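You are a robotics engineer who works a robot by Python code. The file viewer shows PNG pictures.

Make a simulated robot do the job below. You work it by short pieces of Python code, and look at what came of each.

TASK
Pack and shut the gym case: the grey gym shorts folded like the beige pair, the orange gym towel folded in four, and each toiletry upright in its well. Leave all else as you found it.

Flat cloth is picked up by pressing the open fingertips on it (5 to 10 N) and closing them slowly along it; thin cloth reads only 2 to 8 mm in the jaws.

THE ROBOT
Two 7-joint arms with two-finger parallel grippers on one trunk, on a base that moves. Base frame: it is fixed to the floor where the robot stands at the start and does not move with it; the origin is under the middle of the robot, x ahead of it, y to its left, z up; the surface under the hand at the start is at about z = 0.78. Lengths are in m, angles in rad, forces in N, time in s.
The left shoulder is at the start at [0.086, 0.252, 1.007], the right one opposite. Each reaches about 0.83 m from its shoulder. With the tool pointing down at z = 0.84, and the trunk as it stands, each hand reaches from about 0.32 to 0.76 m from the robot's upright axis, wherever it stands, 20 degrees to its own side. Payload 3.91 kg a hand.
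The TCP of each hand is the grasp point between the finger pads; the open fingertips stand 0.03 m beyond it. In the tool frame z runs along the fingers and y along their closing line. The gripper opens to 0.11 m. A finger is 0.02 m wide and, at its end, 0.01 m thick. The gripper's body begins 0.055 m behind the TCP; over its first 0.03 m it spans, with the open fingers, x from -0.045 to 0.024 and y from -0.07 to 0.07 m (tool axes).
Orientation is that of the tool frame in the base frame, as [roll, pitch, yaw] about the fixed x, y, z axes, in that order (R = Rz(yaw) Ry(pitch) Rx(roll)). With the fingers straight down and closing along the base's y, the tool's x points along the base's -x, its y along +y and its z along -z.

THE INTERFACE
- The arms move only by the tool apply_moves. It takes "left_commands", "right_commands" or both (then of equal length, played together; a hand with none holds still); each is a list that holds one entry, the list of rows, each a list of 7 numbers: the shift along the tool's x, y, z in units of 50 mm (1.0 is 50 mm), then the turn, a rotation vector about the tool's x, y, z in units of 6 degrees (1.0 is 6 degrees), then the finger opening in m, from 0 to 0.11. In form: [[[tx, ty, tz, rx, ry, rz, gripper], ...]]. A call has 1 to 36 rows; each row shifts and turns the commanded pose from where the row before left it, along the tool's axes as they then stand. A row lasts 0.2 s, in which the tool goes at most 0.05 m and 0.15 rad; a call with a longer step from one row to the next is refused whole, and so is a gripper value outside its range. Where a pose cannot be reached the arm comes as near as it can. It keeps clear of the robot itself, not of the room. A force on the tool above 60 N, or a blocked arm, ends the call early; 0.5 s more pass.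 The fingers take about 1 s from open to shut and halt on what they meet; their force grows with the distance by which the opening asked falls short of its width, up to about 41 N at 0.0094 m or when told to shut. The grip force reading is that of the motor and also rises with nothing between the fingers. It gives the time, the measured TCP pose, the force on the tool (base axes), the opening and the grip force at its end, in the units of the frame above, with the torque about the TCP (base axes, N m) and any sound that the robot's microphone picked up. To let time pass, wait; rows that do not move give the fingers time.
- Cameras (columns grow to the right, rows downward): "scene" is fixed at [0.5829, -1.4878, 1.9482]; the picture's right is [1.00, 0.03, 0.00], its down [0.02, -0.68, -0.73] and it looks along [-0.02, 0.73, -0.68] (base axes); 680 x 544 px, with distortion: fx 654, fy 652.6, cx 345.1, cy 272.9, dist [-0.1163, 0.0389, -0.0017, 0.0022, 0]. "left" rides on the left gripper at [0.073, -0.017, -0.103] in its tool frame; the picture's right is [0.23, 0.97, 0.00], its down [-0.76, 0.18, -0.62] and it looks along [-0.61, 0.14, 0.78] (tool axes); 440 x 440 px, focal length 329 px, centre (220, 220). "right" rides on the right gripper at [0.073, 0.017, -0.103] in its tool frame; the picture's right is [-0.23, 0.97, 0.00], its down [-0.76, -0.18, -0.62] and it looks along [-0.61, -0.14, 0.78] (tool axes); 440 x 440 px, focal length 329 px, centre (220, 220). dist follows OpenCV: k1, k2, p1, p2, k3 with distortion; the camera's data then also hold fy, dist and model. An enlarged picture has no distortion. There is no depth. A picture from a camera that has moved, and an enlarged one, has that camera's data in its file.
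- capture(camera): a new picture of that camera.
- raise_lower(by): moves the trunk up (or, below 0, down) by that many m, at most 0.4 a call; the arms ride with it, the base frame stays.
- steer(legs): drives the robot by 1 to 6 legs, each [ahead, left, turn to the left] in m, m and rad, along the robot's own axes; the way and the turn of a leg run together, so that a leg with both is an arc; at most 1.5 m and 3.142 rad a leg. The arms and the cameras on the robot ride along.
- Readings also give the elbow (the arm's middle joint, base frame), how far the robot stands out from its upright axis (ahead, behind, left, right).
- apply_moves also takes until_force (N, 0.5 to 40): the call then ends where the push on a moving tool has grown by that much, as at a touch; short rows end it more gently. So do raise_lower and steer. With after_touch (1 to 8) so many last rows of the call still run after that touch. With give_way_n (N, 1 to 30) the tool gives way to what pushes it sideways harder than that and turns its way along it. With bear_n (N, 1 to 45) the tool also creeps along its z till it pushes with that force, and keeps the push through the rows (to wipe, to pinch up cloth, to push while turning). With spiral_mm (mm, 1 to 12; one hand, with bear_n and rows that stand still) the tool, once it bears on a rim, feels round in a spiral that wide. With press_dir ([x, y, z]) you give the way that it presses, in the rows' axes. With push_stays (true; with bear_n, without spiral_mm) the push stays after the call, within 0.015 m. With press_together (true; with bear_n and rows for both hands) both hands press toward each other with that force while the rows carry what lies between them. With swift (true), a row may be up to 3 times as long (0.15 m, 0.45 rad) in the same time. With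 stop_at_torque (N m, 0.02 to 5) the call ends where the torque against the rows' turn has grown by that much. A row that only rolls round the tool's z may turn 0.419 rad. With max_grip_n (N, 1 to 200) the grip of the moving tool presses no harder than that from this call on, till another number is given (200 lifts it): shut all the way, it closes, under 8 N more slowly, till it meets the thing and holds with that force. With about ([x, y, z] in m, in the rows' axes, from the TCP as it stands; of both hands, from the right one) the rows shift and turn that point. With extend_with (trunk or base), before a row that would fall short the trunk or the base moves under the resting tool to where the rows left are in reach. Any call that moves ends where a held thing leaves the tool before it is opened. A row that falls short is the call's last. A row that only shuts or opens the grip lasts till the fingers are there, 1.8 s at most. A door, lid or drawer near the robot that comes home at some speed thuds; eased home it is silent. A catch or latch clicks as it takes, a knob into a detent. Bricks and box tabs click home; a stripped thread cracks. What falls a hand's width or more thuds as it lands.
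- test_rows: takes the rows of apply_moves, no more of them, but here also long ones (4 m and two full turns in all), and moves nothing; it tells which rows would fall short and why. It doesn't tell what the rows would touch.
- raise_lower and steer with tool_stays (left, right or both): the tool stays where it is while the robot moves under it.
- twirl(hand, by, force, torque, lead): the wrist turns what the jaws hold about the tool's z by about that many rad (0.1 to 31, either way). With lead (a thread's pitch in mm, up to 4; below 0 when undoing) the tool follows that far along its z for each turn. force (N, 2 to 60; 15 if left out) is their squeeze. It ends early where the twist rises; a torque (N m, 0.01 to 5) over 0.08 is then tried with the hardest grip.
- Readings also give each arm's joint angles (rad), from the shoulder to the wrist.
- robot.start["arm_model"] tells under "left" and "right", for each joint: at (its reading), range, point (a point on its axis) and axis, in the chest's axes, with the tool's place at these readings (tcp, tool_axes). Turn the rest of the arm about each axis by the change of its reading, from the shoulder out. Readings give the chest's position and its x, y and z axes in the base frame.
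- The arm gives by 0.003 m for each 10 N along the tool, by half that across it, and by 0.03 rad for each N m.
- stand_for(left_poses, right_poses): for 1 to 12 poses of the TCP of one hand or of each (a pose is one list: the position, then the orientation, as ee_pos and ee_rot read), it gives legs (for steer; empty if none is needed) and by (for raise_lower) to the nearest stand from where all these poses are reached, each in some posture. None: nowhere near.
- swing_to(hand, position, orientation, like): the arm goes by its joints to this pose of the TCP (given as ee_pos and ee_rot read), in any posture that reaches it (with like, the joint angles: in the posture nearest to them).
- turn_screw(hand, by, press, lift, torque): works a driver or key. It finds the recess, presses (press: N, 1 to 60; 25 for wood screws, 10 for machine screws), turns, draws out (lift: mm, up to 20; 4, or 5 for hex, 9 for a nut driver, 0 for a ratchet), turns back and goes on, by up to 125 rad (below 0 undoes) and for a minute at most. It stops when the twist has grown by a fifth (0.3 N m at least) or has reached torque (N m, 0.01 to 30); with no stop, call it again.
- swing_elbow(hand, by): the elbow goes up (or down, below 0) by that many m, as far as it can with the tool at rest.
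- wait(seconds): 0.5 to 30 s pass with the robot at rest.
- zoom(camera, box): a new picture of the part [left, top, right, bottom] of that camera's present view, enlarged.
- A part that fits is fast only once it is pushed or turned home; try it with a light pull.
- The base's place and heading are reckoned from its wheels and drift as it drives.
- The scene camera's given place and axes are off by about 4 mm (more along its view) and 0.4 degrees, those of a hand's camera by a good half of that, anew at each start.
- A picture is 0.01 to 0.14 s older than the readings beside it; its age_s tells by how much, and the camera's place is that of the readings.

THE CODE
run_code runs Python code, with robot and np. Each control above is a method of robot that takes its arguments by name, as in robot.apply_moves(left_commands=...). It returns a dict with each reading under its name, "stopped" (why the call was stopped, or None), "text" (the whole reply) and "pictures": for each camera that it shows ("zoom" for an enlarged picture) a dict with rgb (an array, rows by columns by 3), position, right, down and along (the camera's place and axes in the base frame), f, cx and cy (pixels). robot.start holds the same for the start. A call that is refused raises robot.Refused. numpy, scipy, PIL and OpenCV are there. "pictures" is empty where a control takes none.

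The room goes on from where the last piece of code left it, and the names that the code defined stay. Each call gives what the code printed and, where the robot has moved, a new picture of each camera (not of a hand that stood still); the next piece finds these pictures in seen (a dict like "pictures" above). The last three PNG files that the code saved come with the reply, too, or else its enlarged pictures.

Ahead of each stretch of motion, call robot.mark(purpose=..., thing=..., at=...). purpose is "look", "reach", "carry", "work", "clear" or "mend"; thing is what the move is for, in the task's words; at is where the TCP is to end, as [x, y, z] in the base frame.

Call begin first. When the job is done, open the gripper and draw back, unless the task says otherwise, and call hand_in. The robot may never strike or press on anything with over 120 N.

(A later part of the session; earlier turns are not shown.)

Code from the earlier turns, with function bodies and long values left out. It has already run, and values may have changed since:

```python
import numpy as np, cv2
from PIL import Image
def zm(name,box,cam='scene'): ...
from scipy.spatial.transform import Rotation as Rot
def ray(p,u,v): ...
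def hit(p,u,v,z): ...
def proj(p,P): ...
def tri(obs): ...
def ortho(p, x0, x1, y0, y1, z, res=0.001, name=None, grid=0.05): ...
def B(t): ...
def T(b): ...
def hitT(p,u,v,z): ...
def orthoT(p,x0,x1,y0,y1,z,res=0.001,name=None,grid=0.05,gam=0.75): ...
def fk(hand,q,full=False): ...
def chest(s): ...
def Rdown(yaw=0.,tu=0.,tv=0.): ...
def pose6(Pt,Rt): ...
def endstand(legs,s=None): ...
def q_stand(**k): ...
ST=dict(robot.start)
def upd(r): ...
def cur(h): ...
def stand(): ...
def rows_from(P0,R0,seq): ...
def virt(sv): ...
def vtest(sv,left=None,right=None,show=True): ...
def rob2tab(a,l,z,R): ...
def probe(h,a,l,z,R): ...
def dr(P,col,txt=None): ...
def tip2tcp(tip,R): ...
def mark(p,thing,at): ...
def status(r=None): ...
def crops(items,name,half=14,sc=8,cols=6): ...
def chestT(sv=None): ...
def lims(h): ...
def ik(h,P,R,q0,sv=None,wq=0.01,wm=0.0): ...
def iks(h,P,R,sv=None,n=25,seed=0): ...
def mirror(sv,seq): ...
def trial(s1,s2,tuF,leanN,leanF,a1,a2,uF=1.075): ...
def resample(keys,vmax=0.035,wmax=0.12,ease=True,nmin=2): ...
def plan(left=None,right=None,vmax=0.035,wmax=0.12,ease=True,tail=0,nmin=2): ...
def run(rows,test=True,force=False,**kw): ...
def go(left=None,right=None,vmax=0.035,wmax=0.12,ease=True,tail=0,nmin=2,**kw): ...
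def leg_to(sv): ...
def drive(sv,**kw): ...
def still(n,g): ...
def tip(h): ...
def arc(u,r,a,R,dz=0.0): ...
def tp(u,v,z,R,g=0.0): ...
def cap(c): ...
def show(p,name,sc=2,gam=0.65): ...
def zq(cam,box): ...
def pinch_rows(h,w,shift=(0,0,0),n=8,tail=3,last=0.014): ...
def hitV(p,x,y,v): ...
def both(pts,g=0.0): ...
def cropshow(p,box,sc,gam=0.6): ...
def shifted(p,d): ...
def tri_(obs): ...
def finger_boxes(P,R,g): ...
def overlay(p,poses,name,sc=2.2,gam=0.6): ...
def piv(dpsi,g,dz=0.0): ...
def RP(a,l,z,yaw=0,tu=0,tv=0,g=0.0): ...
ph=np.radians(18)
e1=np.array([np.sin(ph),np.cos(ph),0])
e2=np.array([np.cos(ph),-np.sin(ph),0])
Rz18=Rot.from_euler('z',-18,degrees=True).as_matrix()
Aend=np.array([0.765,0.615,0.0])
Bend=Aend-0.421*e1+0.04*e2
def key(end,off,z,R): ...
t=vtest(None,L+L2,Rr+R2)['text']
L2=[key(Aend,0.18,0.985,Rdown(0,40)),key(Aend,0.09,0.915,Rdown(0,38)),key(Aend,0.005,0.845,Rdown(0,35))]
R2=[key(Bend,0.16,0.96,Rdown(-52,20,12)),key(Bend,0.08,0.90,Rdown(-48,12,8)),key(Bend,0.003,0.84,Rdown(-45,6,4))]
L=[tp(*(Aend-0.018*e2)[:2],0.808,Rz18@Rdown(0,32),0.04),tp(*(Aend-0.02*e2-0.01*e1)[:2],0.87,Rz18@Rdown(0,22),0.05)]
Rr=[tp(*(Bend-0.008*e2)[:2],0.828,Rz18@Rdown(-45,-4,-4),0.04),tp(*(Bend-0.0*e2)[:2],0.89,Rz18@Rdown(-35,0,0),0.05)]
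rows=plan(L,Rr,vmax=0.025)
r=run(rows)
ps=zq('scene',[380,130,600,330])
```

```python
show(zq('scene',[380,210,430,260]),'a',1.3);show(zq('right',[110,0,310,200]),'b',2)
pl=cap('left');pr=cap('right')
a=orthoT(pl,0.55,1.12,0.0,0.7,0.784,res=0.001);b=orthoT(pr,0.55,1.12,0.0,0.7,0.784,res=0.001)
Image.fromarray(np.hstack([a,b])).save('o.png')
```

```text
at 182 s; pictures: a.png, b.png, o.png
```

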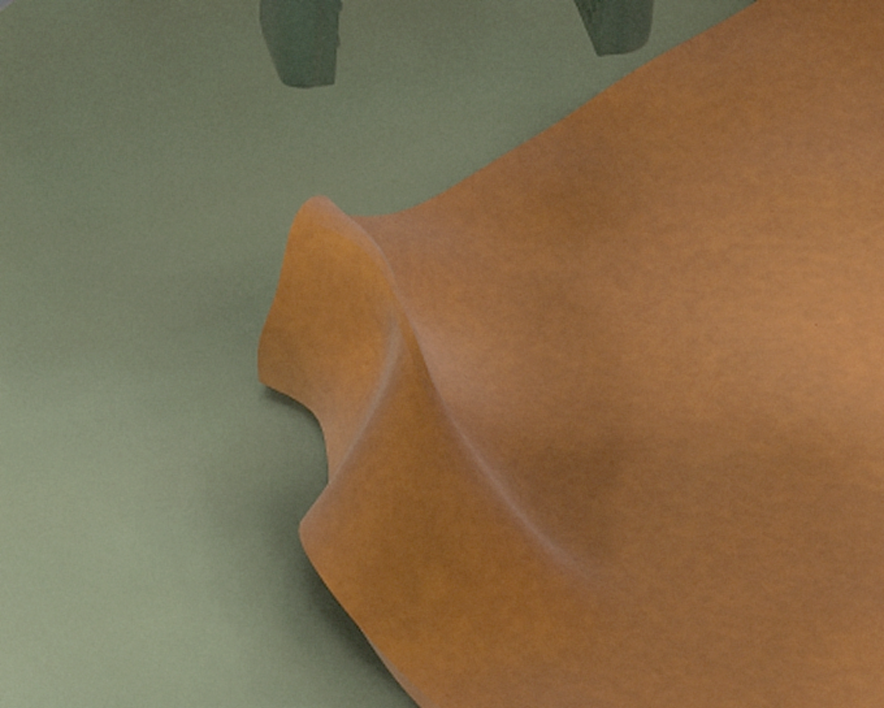

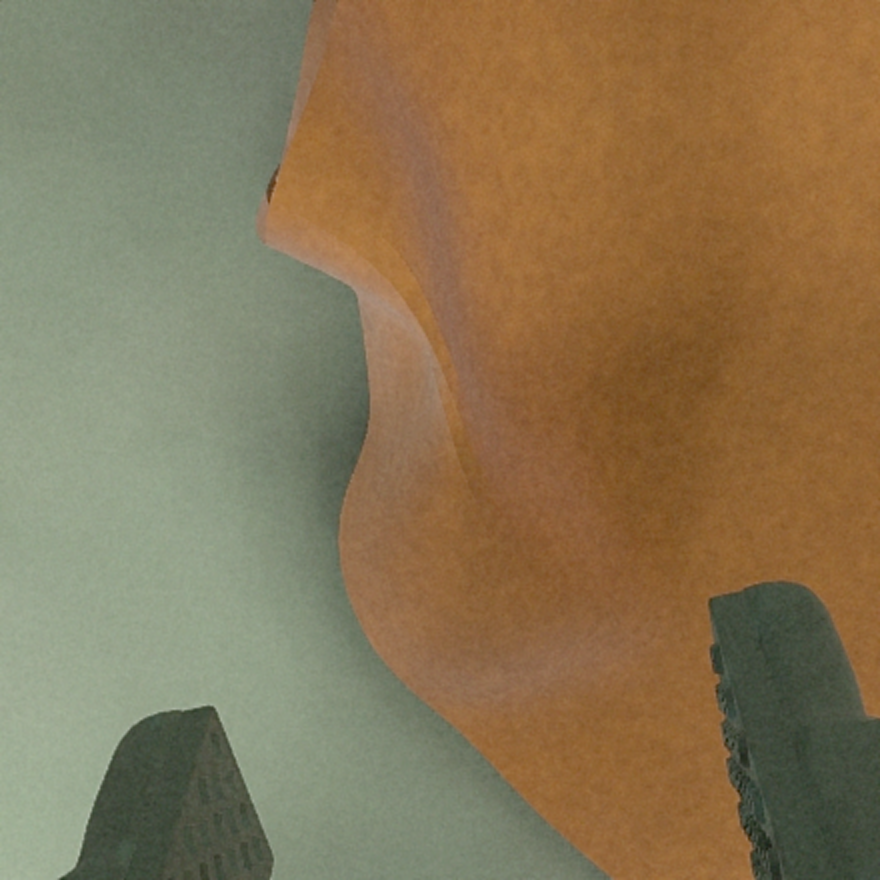

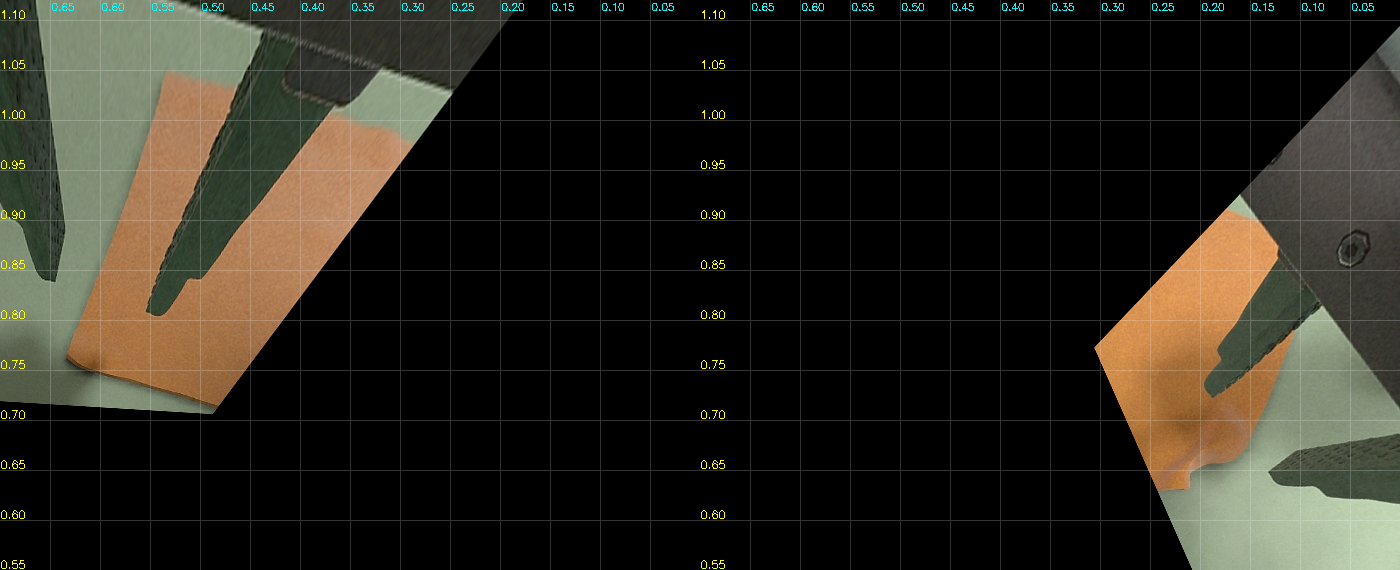

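```python
ph=np.radians(19.5);e1=np.array([np.sin(ph),np.cos(ph),0]);e2=np.array([np.cos(ph),-np.sin(ph),0])
Rzp=Rot.from_euler('z',-19.5,degrees=True).as_matrix()
Fp=np.array([0.937,0.309,0]);Np=np.array([0.692,0.390,0])
def k1(P,off,z,R,g=0.0): return tp(*(P+off*e1)[:2],z,Rzp@R,g)
L0=[k1(Np-0.02*e2,0.0,0.875,Rdown(0,0),0.05)];R0=[k1(Fp-0.03*e2,0,0.875,Rdown(0,10),0.05)]
prof=[(0,0.785,0),(0.02,0.88,0),(0.11,1.02,0),(0.115,1.003,5),(0.07,0.978,10),(0.0,0.925,15),(-0.07,0.85,15),(-0.115,0.80,15)]
Lp=[k1(Np,o,z,Rdown(0,0,t)) for o,z,t in prof];Rp=[k1(Fp,o,z,Rdown(0,10 if z<0.8 else 22,t)) for o,z,t in prof]
t=vtest(None,L0+Lp,R0+Rp)['text']
if 'short' not in t:
    mark('reach','orange gym towel, middle of the long edges',L0[-1][0])
    r=go(L0,R0,vmax=0.04,wmax=0.14);status(r)
    pl=cap('left');pr=cap('right')
    a=orthoT(pl,0.55,1.12,0.0,0.7,0.784,res=0.001);b=orthoT(pr,0.55,1.12,0.0,0.7,0.784,res=0.001)
    Image.fromarray(np.hstack([a,b])).save('o.png')
```

```text
None right hand would fall short: row 4, 5 (row 4: the arm would meet the robot's body; short by 0.026 m and 0.0 rad; another posture of the arm reaches the last pose; with extend_with the robot looks for a place from which the rows are in reach)
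at 182 s; pictures: scene
```

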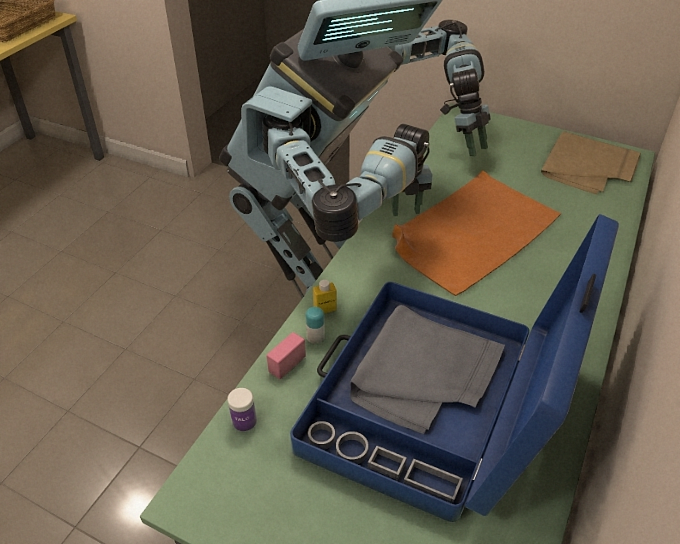

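```python
prof=[(0,0.785,0,0),(0.02,0.88,0,8),(0.10,1.02,5,22),(0.105,1.003,8,22),(0.06,0.978,12,22),(-0.01,0.925,15,25),(-0.08,0.85,15,25),(-0.125,0.80,15,25)]
Lp=[k1(Np,o,z,Rdown(0,0,t)) for o,z,t,t2 in prof];Rp=[k1(Fp,o,z,Rdown(0,10 if z<0.79 else 20,t2)) for o,z,t,t2 in prof]
t=vtest(None,L0+Lp,R0+Rp)['text']
if 'short' not in t:
    mark('reach','orange gym towel, middle of the long edges',L0[-1][0])
    r=go(L0,R0,vmax=0.04,wmax=0.14);status(r)
    pl=cap('left');pr=cap('right')
    a=orthoT(pl,0.55,1.12,0.0,0.7,0.784,res=0.001);b=orthoT(pr,0.55,1.12,0.0,0.7,0.784,res=0.001)
    Image.fromarray(np.hstack([a,b])).save('o.png')
```

```text
None every row is in reach
stopped: None
left P [0.6734 0.3972 0.9056] z [ 0.0007 -0.0041 -1.    ] y [ 0.3351  0.9422 -0.0036] open 0.0485 gf 0.1 F [ 0.0914  0.0407 -0.1   ] elb [0.6911 0.705  1.0741] q [2.026, 0.382, -1.499, 2.107, -1.606, 1.641, -1.758]
right P [0.9038 0.3206 0.9033] z [ 0.1627 -0.0621 -0.9847] y [ 0.3376  0.9413 -0.0035] open 0.0485 gf 0.1 F [ 0.122  -0.2741 -0.1   ] elb [0.701  0.0757 1.0889] q [2.077, 0.175, -1.553, 1.258, 1.375, -1.557, 1.422]
stand [ 0.2977  0.3593 -0.3507] t 183.7 trunk [-0.359, 0.155]
at 184 s; pictures: scene, right, left, o.png
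```

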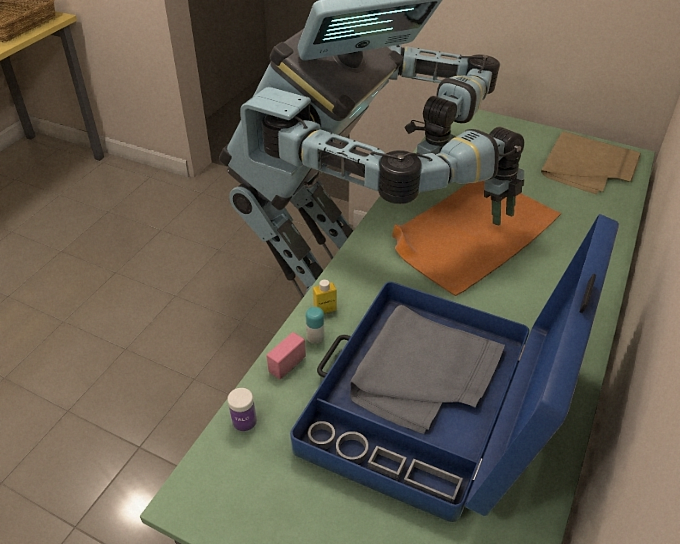

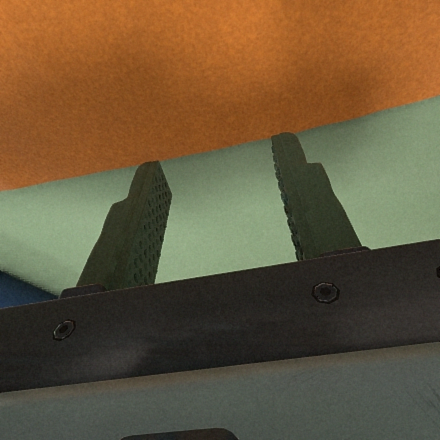

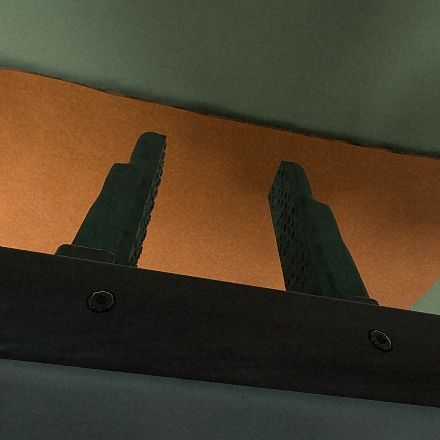

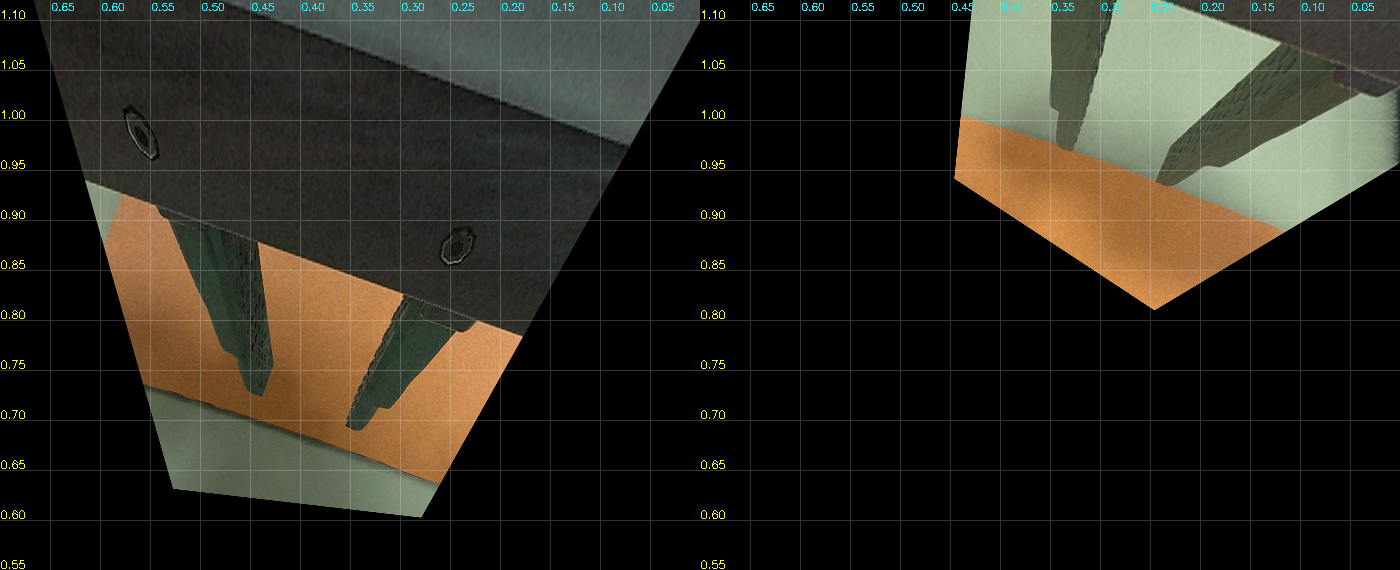

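```python
Fp=np.array([0.941,0.309,0]);Np=np.array([0.702,0.391,0])
r=go([k1(Np,0,0.82,Rdown(0),0.05),k1(Np,0,0.790,Rdown(0),0.05)],[k1(Fp-0.004*e2,0,0.82,Rdown(0,6),0.05),k1(Fp,0,0.791,Rdown(0,6),0.05)],vmax=0.025)
r=run({'left':still(5,0.05),'right':still(5,0.05)},bear_n=7);status(r)
if min(ST['left_contact_force'][2],ST['right_contact_force'][2])>4.5:
    mark('work','orange gym towel, pinch the middle line',cur('left')[0])
    r=run({'left':pinch_rows('left',0.05,n=5,tail=2),'right':pinch_rows('right',0.05,n=5,tail=2)},bear_n=7);status(r)
```

```text
stopped: None
left P [0.7023 0.3905 0.815 ] z [-0.0014  0.0022 -1.    ] y [0.3285 0.9445 0.0016] open 0.0485 gf 0.0 F [0.5982 1.361  7.6   ] elb [0.6879 0.6971 1.0299] q [1.899, 0.358, -1.642, 1.953, -1.792, 1.513, -1.862]
right P [0.9385 0.3106 0.8134] z [ 0.0964 -0.0299 -0.9949] y [0.33   0.944  0.0036] open 0.0485 gf 0.3 F [-0.8629 -0.2747  6.6   ] elb [0.698  0.1061 1.0383] q [1.925, 0.086, -1.559, 0.937, 1.34, -1.428, 1.201]
stand [ 0.2977  0.3593 -0.3507] t 186.4 trunk [-0.359, 0.155]
stopped: None
left P [0.702  0.3903 0.8152] z [ 0.0031  0.0027 -1.    ] y [0.3323 0.9432 0.0036] open 0.0048 gf 24.8 F [-0.0194 -1.4317  6.1   ] elb [0.6879 0.6971 1.0299] q [1.901, 0.36, -1.642, 1.958, -1.798, 1.513, -1.861]
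right P [0.9388 0.3097 0.8138] z [ 0.0995 -0.027  -0.9947] y [0.3315 0.9434 0.0076] open 0.0044 gf 24.1 F [-0.7709 -1.2189  8.    ] elb [0.6978 0.1049 1.0369] q [1.922, 0.087, -1.553, 0.941, 1.335, -1.428, 1.203]
stand [ 0.2977  0.3593 -0.3507] t 194.5 trunk [-0.359, 0.155]
at 195 s; pictures: scene, right, left
```

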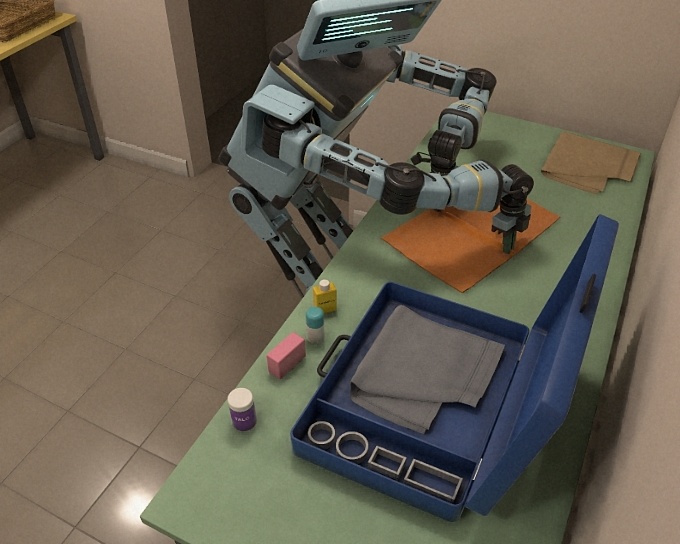

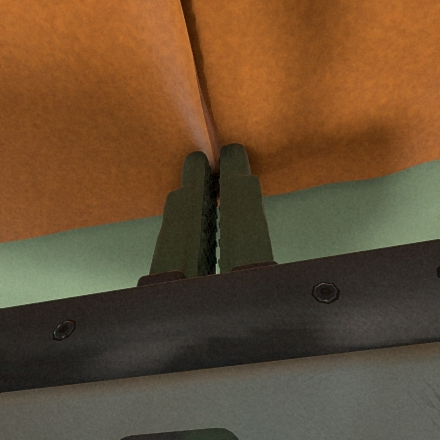

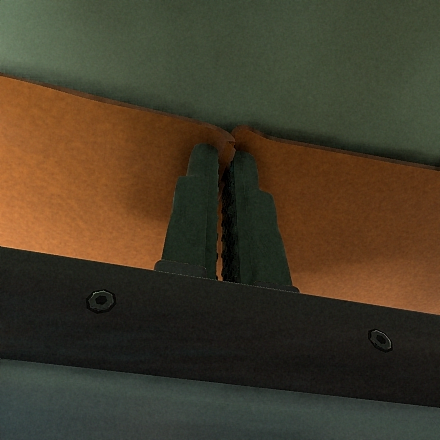

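```python
Np=tip('left')*[1,1,0];Fp=tip('right')*[1,1,0]-0.001*e2;print(Np,Fp)
prof=[(0.005,0.83,0,3),(0.03,0.93,2,12),(0.10,1.025,5,22)]
Lp=[k1(Np,o,z,Rdown(0,0,t)) for o,z,t,t2 in prof];Rp=[k1(Fp,o,z,Rdown(0,tu,t2)) for (o,z,t,t2),tu in zip(prof,(8,14,20))]
mark('work','orange gym towel, first fold',k1(Np,-0.125,0.80,Rdown(0))[0])
r=go(Lp,Rp,vmax=0.025);status(r)
show(zq('scene',[400,110,620,310]),'a',1.8)
```

```text
[0.7021 0.3903 0.    ] [0.9408 0.3092 0.    ]
stopped: None
left P [0.7356 0.4827 1.051 ] z [ 0.0267  0.0844 -0.9961] y [0.3322 0.9391 0.0885] open 0.0044 gf 24.2 F [ 0.5381  0.0207 -0.4   ] elb [0.6514 0.7618 1.1981] q [2.449, 0.565, -1.529, 1.934, -1.251, 1.756, -2.087]
right P [0.9616 0.3983 1.0455] z [ 0.439   0.2124 -0.873 ] y [0.3088 0.8768 0.3687] open 0.0041 gf 23.1 F [-0.8222 -0.3661 -0.2   ] elb [0.6996 0.1176 1.1381] q [2.21, 0.049, -1.36, 1.077, 1.29, -1.386, 1.433]
stand [ 0.2977  0.3593 -0.3507] t 197.7 trunk [-0.359, 0.155]
at 199 s; pictures: scene, right, left, a.png
```

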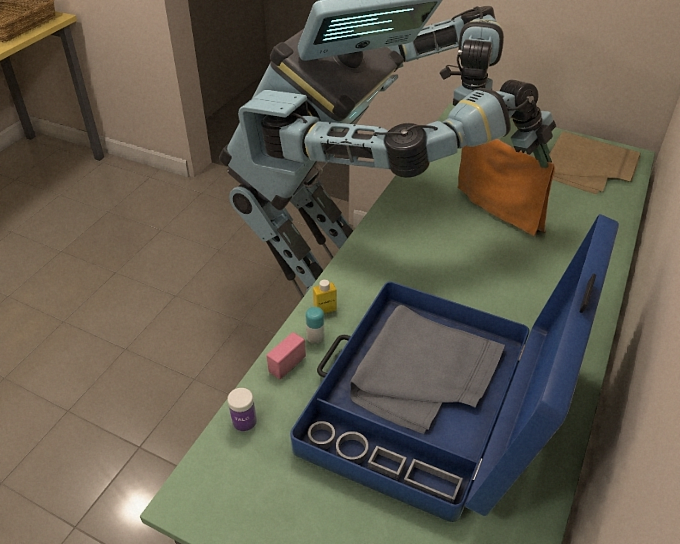

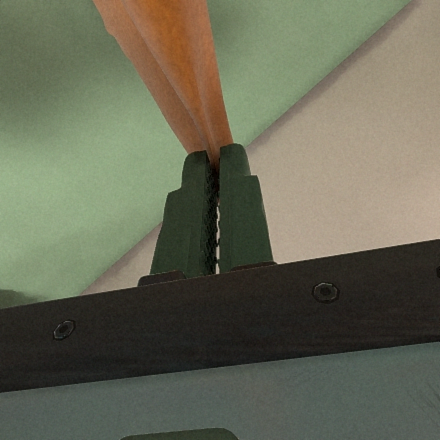

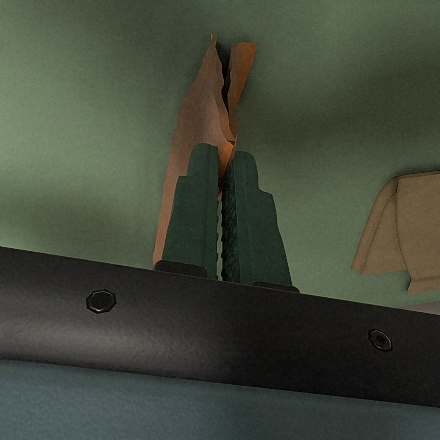

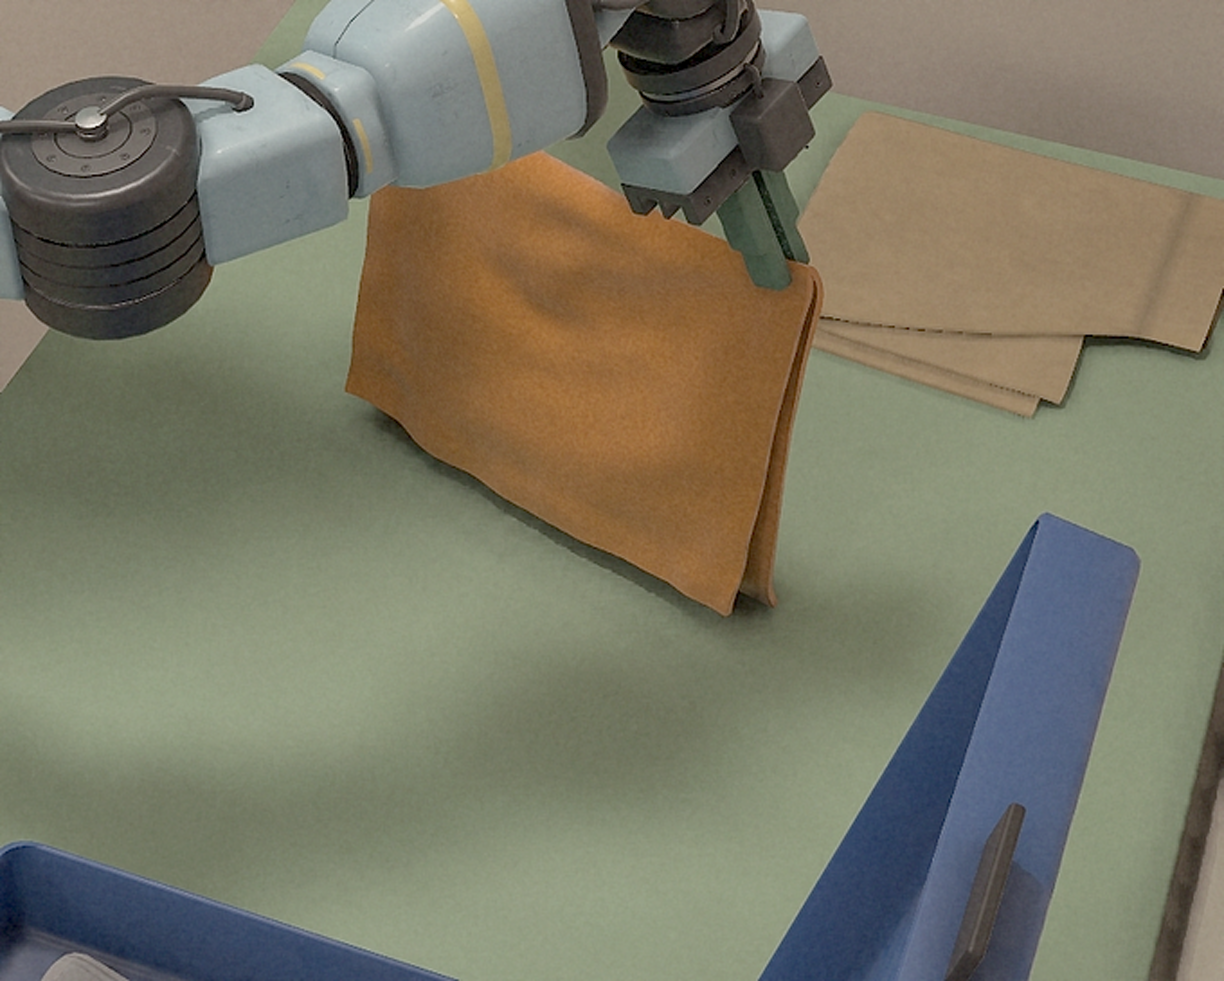

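```python
prof=[(0.092,1.012,8,22),(0.055,0.989,12,22),(-0.01,0.935,15,25),(-0.085,0.86,15,25),(-0.14,0.802,15,25)]
Lp=[k1(Np,o,z,Rdown(0,0,t)) for o,z,t,t2 in prof];Rp=[k1(Fp,o,z,Rdown(0,tu,t2)) for (o,z,t,t2),tu in zip(prof,(20,19,16,12,8))]
r=go(Lp,Rp,vmax=0.018);status(r)
show(zq('scene',[400,110,620,310]),'a',1.8)
```

```text
stopped: None
left P [0.6529 0.2509 0.8324] z [ 0.081   0.2406 -0.9672] y [0.3271 0.9103 0.2538] open 0.0044 gf 23.7 F [0.6595 0.7315 0.5   ] elb [0.6857 0.4982 1.0999] q [2.138, -0.251, -1.84, 1.592, -1.55, 1.546, -1.646]
right P [0.8847 0.1674 0.8289] z [ 0.2737  0.348  -0.8967] y [0.3041 0.8531 0.4239] open 0.0041 gf 23.2 F [-0.9849 -0.0006  0.2   ] elb [ 0.6097 -0.1106  1.0159] q [1.759, 0.792, -1.382, 1.672, 1.356, -1.082, 1.222]
stand [ 0.2977  0.3593 -0.3507] t 204.4 trunk [-0.359, 0.155]
at 204 s; pictures: scene, right, left, a.png
```

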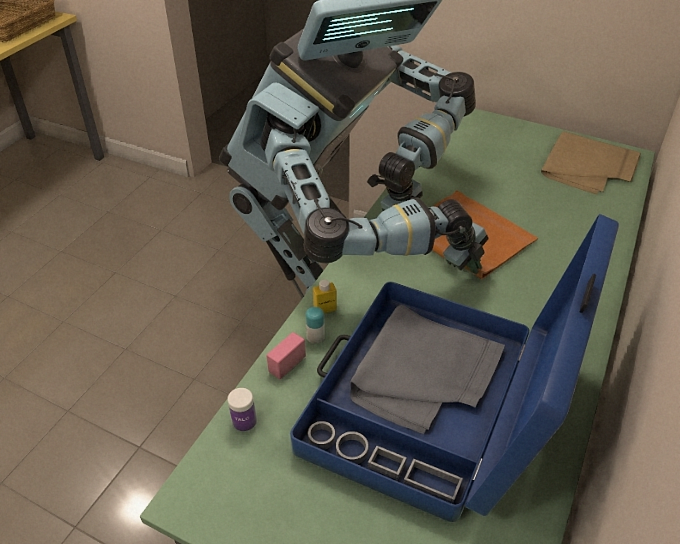

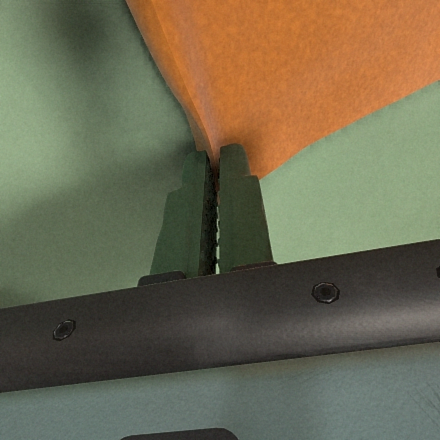

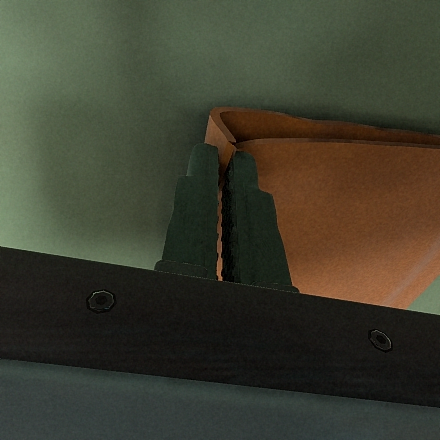

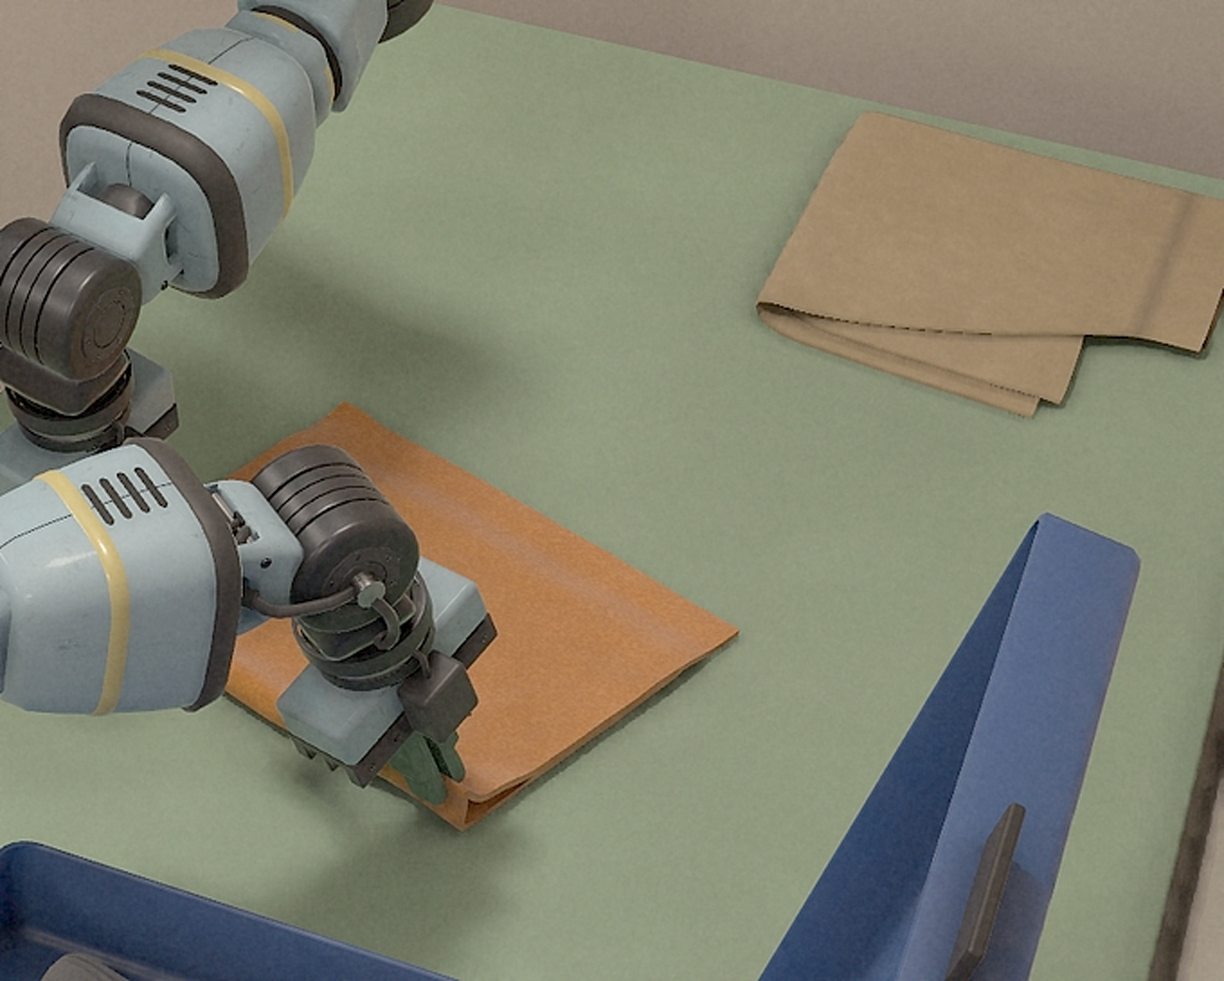

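```python
Mid=(Np+Fp)/2
L=[k1(Np,-0.146,0.806,Rdown(0,0,13),0.04),k1(Np,-0.14,0.85,Rdown(10,0,5),0.05)]
Rr=[k1(Fp,-0.148,0.808,Rdown(0,8,23),0.04),k1(Fp,-0.155,0.85,Rdown(10,5,12),0.05)]
L+=[k1(Mid-0.06*e2,-0.02,0.91,Rdown(55),0.06),k1(Mid,0.055,0.91,Rdown(90),0.06)]
Rr+=[k1(Mid+0.07*e2,-0.18,0.91,Rdown(55),0.06),k1(Mid,-0.165,0.91,Rdown(90),0.06)]
rows=plan(L,Rr,vmax=0.03,wmax=0.14)
for h in rows:
    for x in rows[h]: x[6]=max(x[6],0.04)
    rows[h]=still(1,0.04)+rows[h]
mark('reach','orange gym towel, second fold line',L[-1][0])
r=run(rows);status(r)
pl=cap('left');pr=cap('right');ps=zq('scene',[400,150,580,300]);show(ps,'a',1.8)
a=orthoT(pl,0.58,1.05,0.08,0.55,0.788,res=0.001);b=orthoT(pr,0.58,1.05,0.08,0.55,0.788,res=0.001);c=orthoT(shifted(ps,[-0.015,0.024,0]),0.58,1.05,0.08,0.55,0.788,res=0.001)
Image.fromarray(np.hstack([a,b,c])).save('o.png')
```

```text
stopped: None
left P [0.8382 0.4023 0.9409] z [ 0.0021 -0.005  -1.    ] y [-0.9433  0.3319 -0.0036] open 0.0603 gf 0.1 F [-0.112   0.4974  0.    ] elb [0.695 0.676 1.143] q [2.257, 0.293, -1.686, 1.489, -1.414, 1.51, -0.723]
right P [0.7672 0.1935 0.9411] z [-0.0056  0.0041 -1.    ] y [-0.9436  0.3309  0.0066] open 0.0599 gf 0.0 F [ 0.4874 -0.1114 -0.1   ] elb [ 0.6416 -0.0864  1.096 ] q [2.087, 0.698, -1.447, 1.944, 1.614, -1.681, 0.009]
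stand [ 0.2977  0.3593 -0.3507] t 208.7 trunk [-0.359, 0.155]
at 209 s; pictures: scene, right, left, a.png, o.png
```

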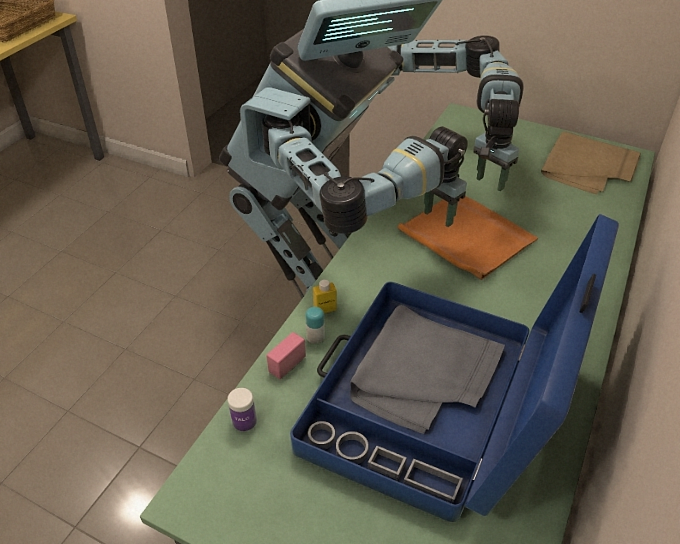

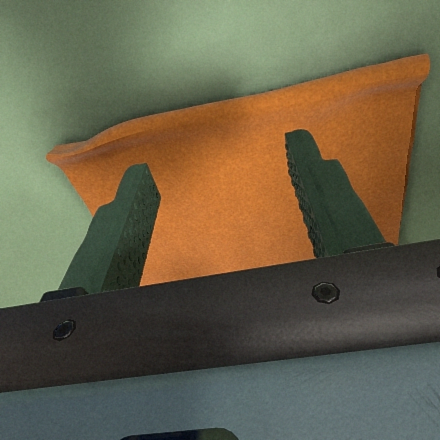

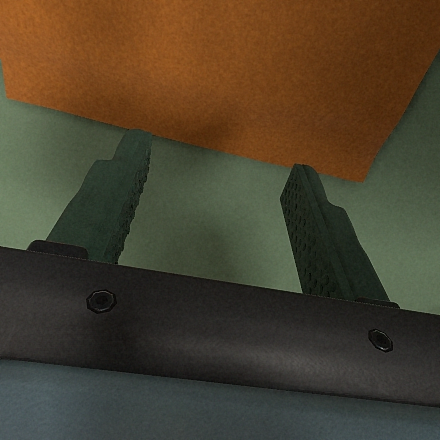

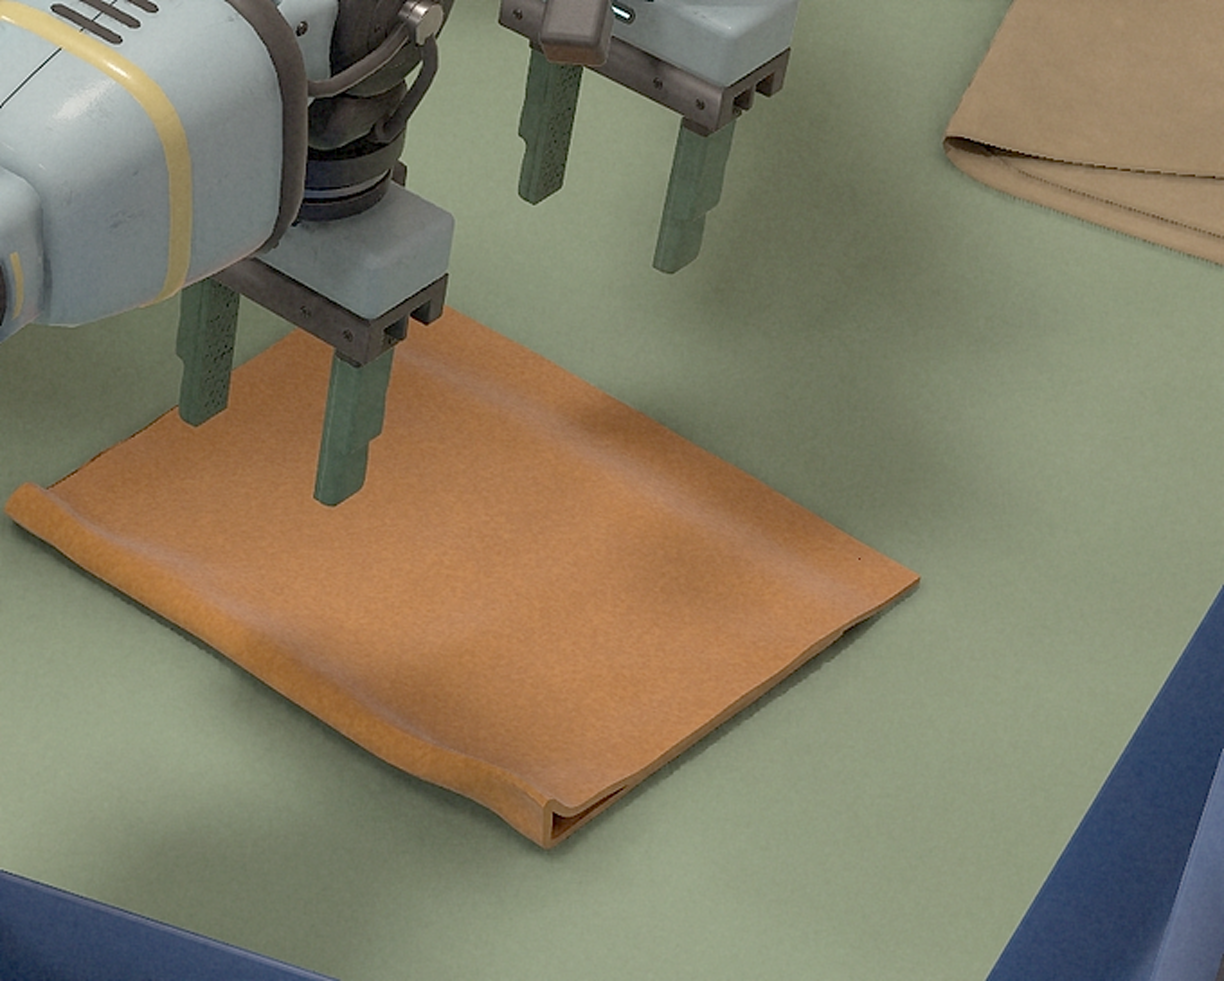

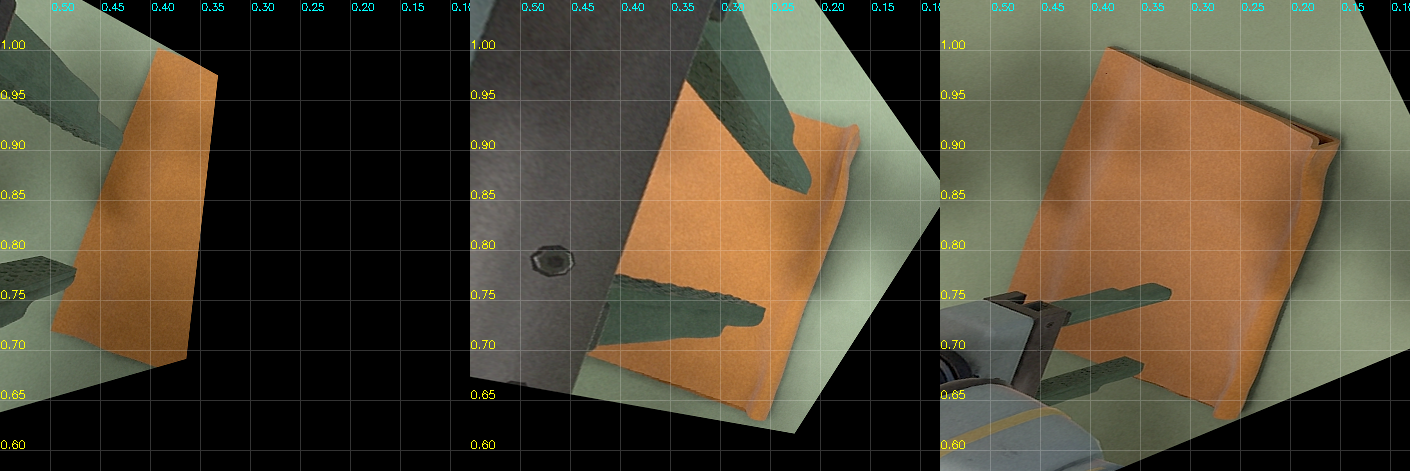

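```python
La=[k1(Mid-0.07*e2,-0.06,0.89,Rdown(45),0.05),k1(Np,-0.138,0.84,Rdown(0,0,3),0.04),k1(Np,-0.138,0.7935,Rdown(0,0,3),0.04)]
Ra=[k1(Mid+0.09*e2,-0.175,0.89,Rdown(45,4),0.05),k1(Fp,-0.14,0.84,Rdown(0,6,3),0.04),k1(Fp,-0.14,0.7935,Rdown(0,6,3),0.04)]
prof=[(-0.075,0.875,5,12),(-0.01,0.96,8,18),(0.005,0.985,8,20),(-0.03,0.965,10,22),(-0.09,0.90,8,28),(-0.145,0.838,4,35),(-0.185,0.80,2,38)]
Lp=[k1(Np,o,z,Rdown(0,0,t)) for o,z,t,t2 in prof];Rp=[k1(Fp,o,z,Rdown(0,10,t2)) for (o,z,t,t2) in prof]
t=vtest(None,La+Lp,Ra+Rp)['text']
if 'short' not in t:
    mark('mend','orange gym towel, uneven first fold',La[-1][0])
    r=go(La,Ra,vmax=0.03,wmax=0.14);status(r)
```

```text
None every row is in reach
stopped: None
left P [0.6562 0.2579 0.8221] z [ 0.0143  0.056  -0.9983] y [0.3301 0.9422 0.0576] open 0.0396 gf 0.1 F [0.2127 0.7515 0.1   ] elb [0.699  0.5446 1.081 ] q [2.077, -0.105, -1.799, 1.703, -1.623, 1.407, -1.656]
right P [0.8912 0.1767 0.8229] z [ 0.117   0.019  -0.9929] y [0.3327 0.9413 0.0572] open 0.04 gf 0.1 F [ 0.0813 -0.1827 -0.3   ] elb [ 0.6572 -0.0501  1.0329] q [1.881, 0.572, -1.494, 1.491, 1.311, -1.429, 1.26]
stand [ 0.2977  0.3593 -0.3507] t 212.1 trunk [-0.359, 0.155]
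at 212 s; pictures: scene, right, left
```

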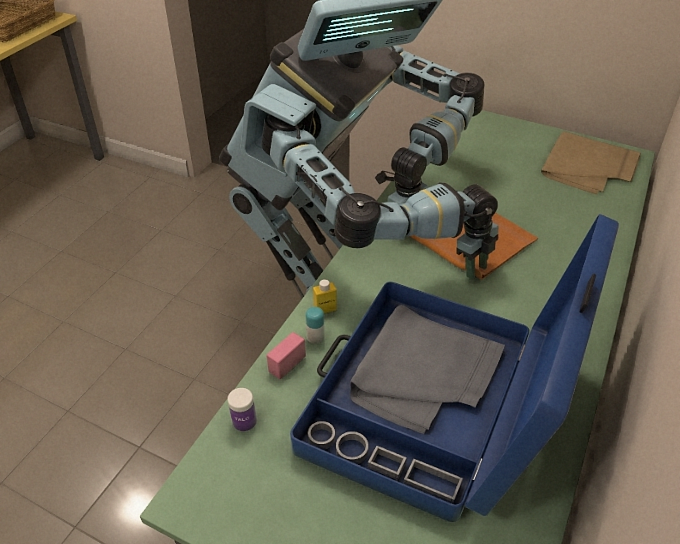

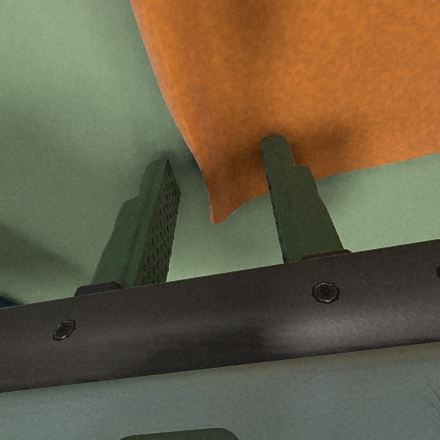

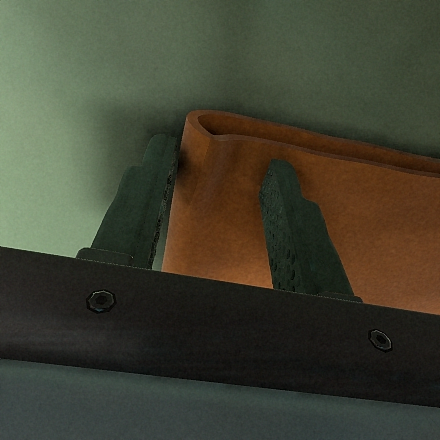

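```python
rows={}
for h,sh in(('left',-0.008),('right',-0.004)):
    P,R=cur(h); rows[h]=rows_from(P,R,[(P+e1*sh*0.5+[0,0,-0.0015],R,0.027),(P+e1*sh+[0,0,-0.0015],R,0.014)]+[(P+e1*sh+[0,0,-0.0015],R,0.0)]*2)
r=run(rows);status(r)
```

```text
stopped: None
left P [0.6533 0.2508 0.8211] z [ 0.0162  0.0553 -0.9983] y [0.33   0.9422 0.0576] open 0.0048 gf 24.8 F [0.9949 0.224  2.8   ] elb [0.6978 0.5374 1.079 ] q [2.072, -0.127, -1.798, 1.686, -1.623, 1.408, -1.651]
right P [0.8897 0.1725 0.8224] z [ 0.1168  0.0098 -0.9931] y [0.3317 0.9421 0.0483] open 0.0048 gf 24.0 F [0.  0.  1.4] elb [ 0.6562 -0.0526  1.0329] q [1.881, 0.581, -1.494, 1.497, 1.307, -1.435, 1.257]
stand [ 0.2977  0.3593 -0.3507] t 214.3 trunk [-0.359, 0.155]
at 215 s; pictures: scene, right, left
```

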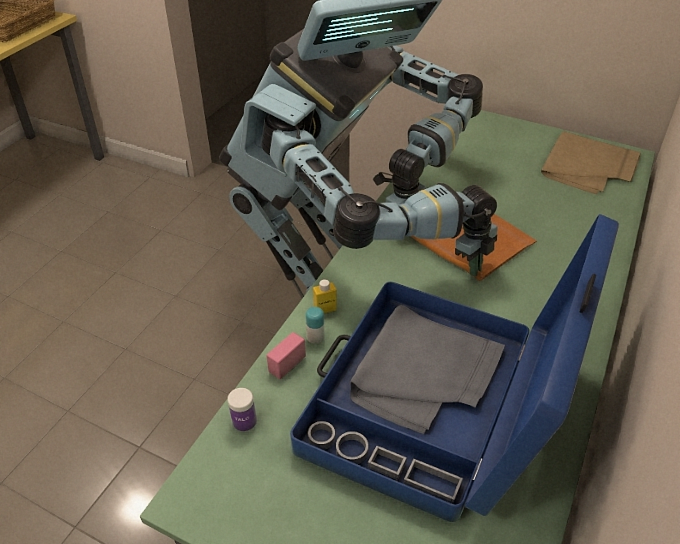

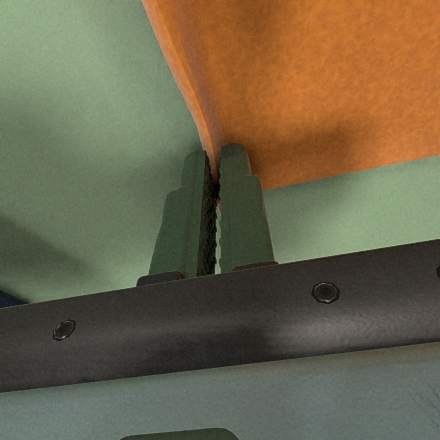

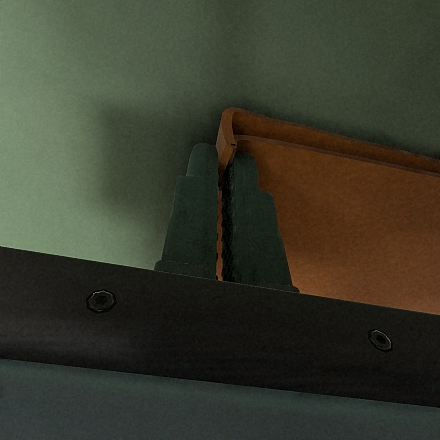

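```python
prof=[(-0.085,0.875,5,12),(-0.02,0.96,8,18),(0.0,0.99,8,20)]
Lp=[k1(Np,o,z,Rdown(0,0,t)) for o,z,t,t2 in prof];Rp=[k1(Fp,o,z,Rdown(0,10,t2)) for (o,z,t,t2) in prof]
mark('mend','orange gym towel, uneven first fold',Lp[-1][0])
r=go(Lp,Rp,vmax=0.02);status(r)
show(zq('scene',[480,170,580,270]),'a',1.6);show(zq('left',[130,0,370,240]),'b',2)
```

```text
stopped: None
left P [0.7002 0.3864 1.0187] z [ 0.0445  0.1318 -0.9903] y [0.3302 0.9336 0.1391] open 0.0044 gf 25.0 F [0.0607 0.3554 0.1   ] elb [0.6836 0.6699 1.1979] q [2.414, 0.274, -1.552, 1.902, -1.285, 1.703, -1.848]
right P [0.932  0.3008 1.018 ] z [ 0.2802  0.2645 -0.9228] y [0.317  0.8819 0.349 ] open 0.0044 gf 22.8 F [-0.6395 -0.2847 -0.4   ] elb [0.6903 0.0206 1.1109] q [2.119, 0.34, -1.299, 1.337, 1.438, -1.464, 1.356]
stand [ 0.2977  0.3593 -0.3507] t 218.0 trunk [-0.359, 0.155]
at 218 s; pictures: scene, right, left, a.png, b.png
```

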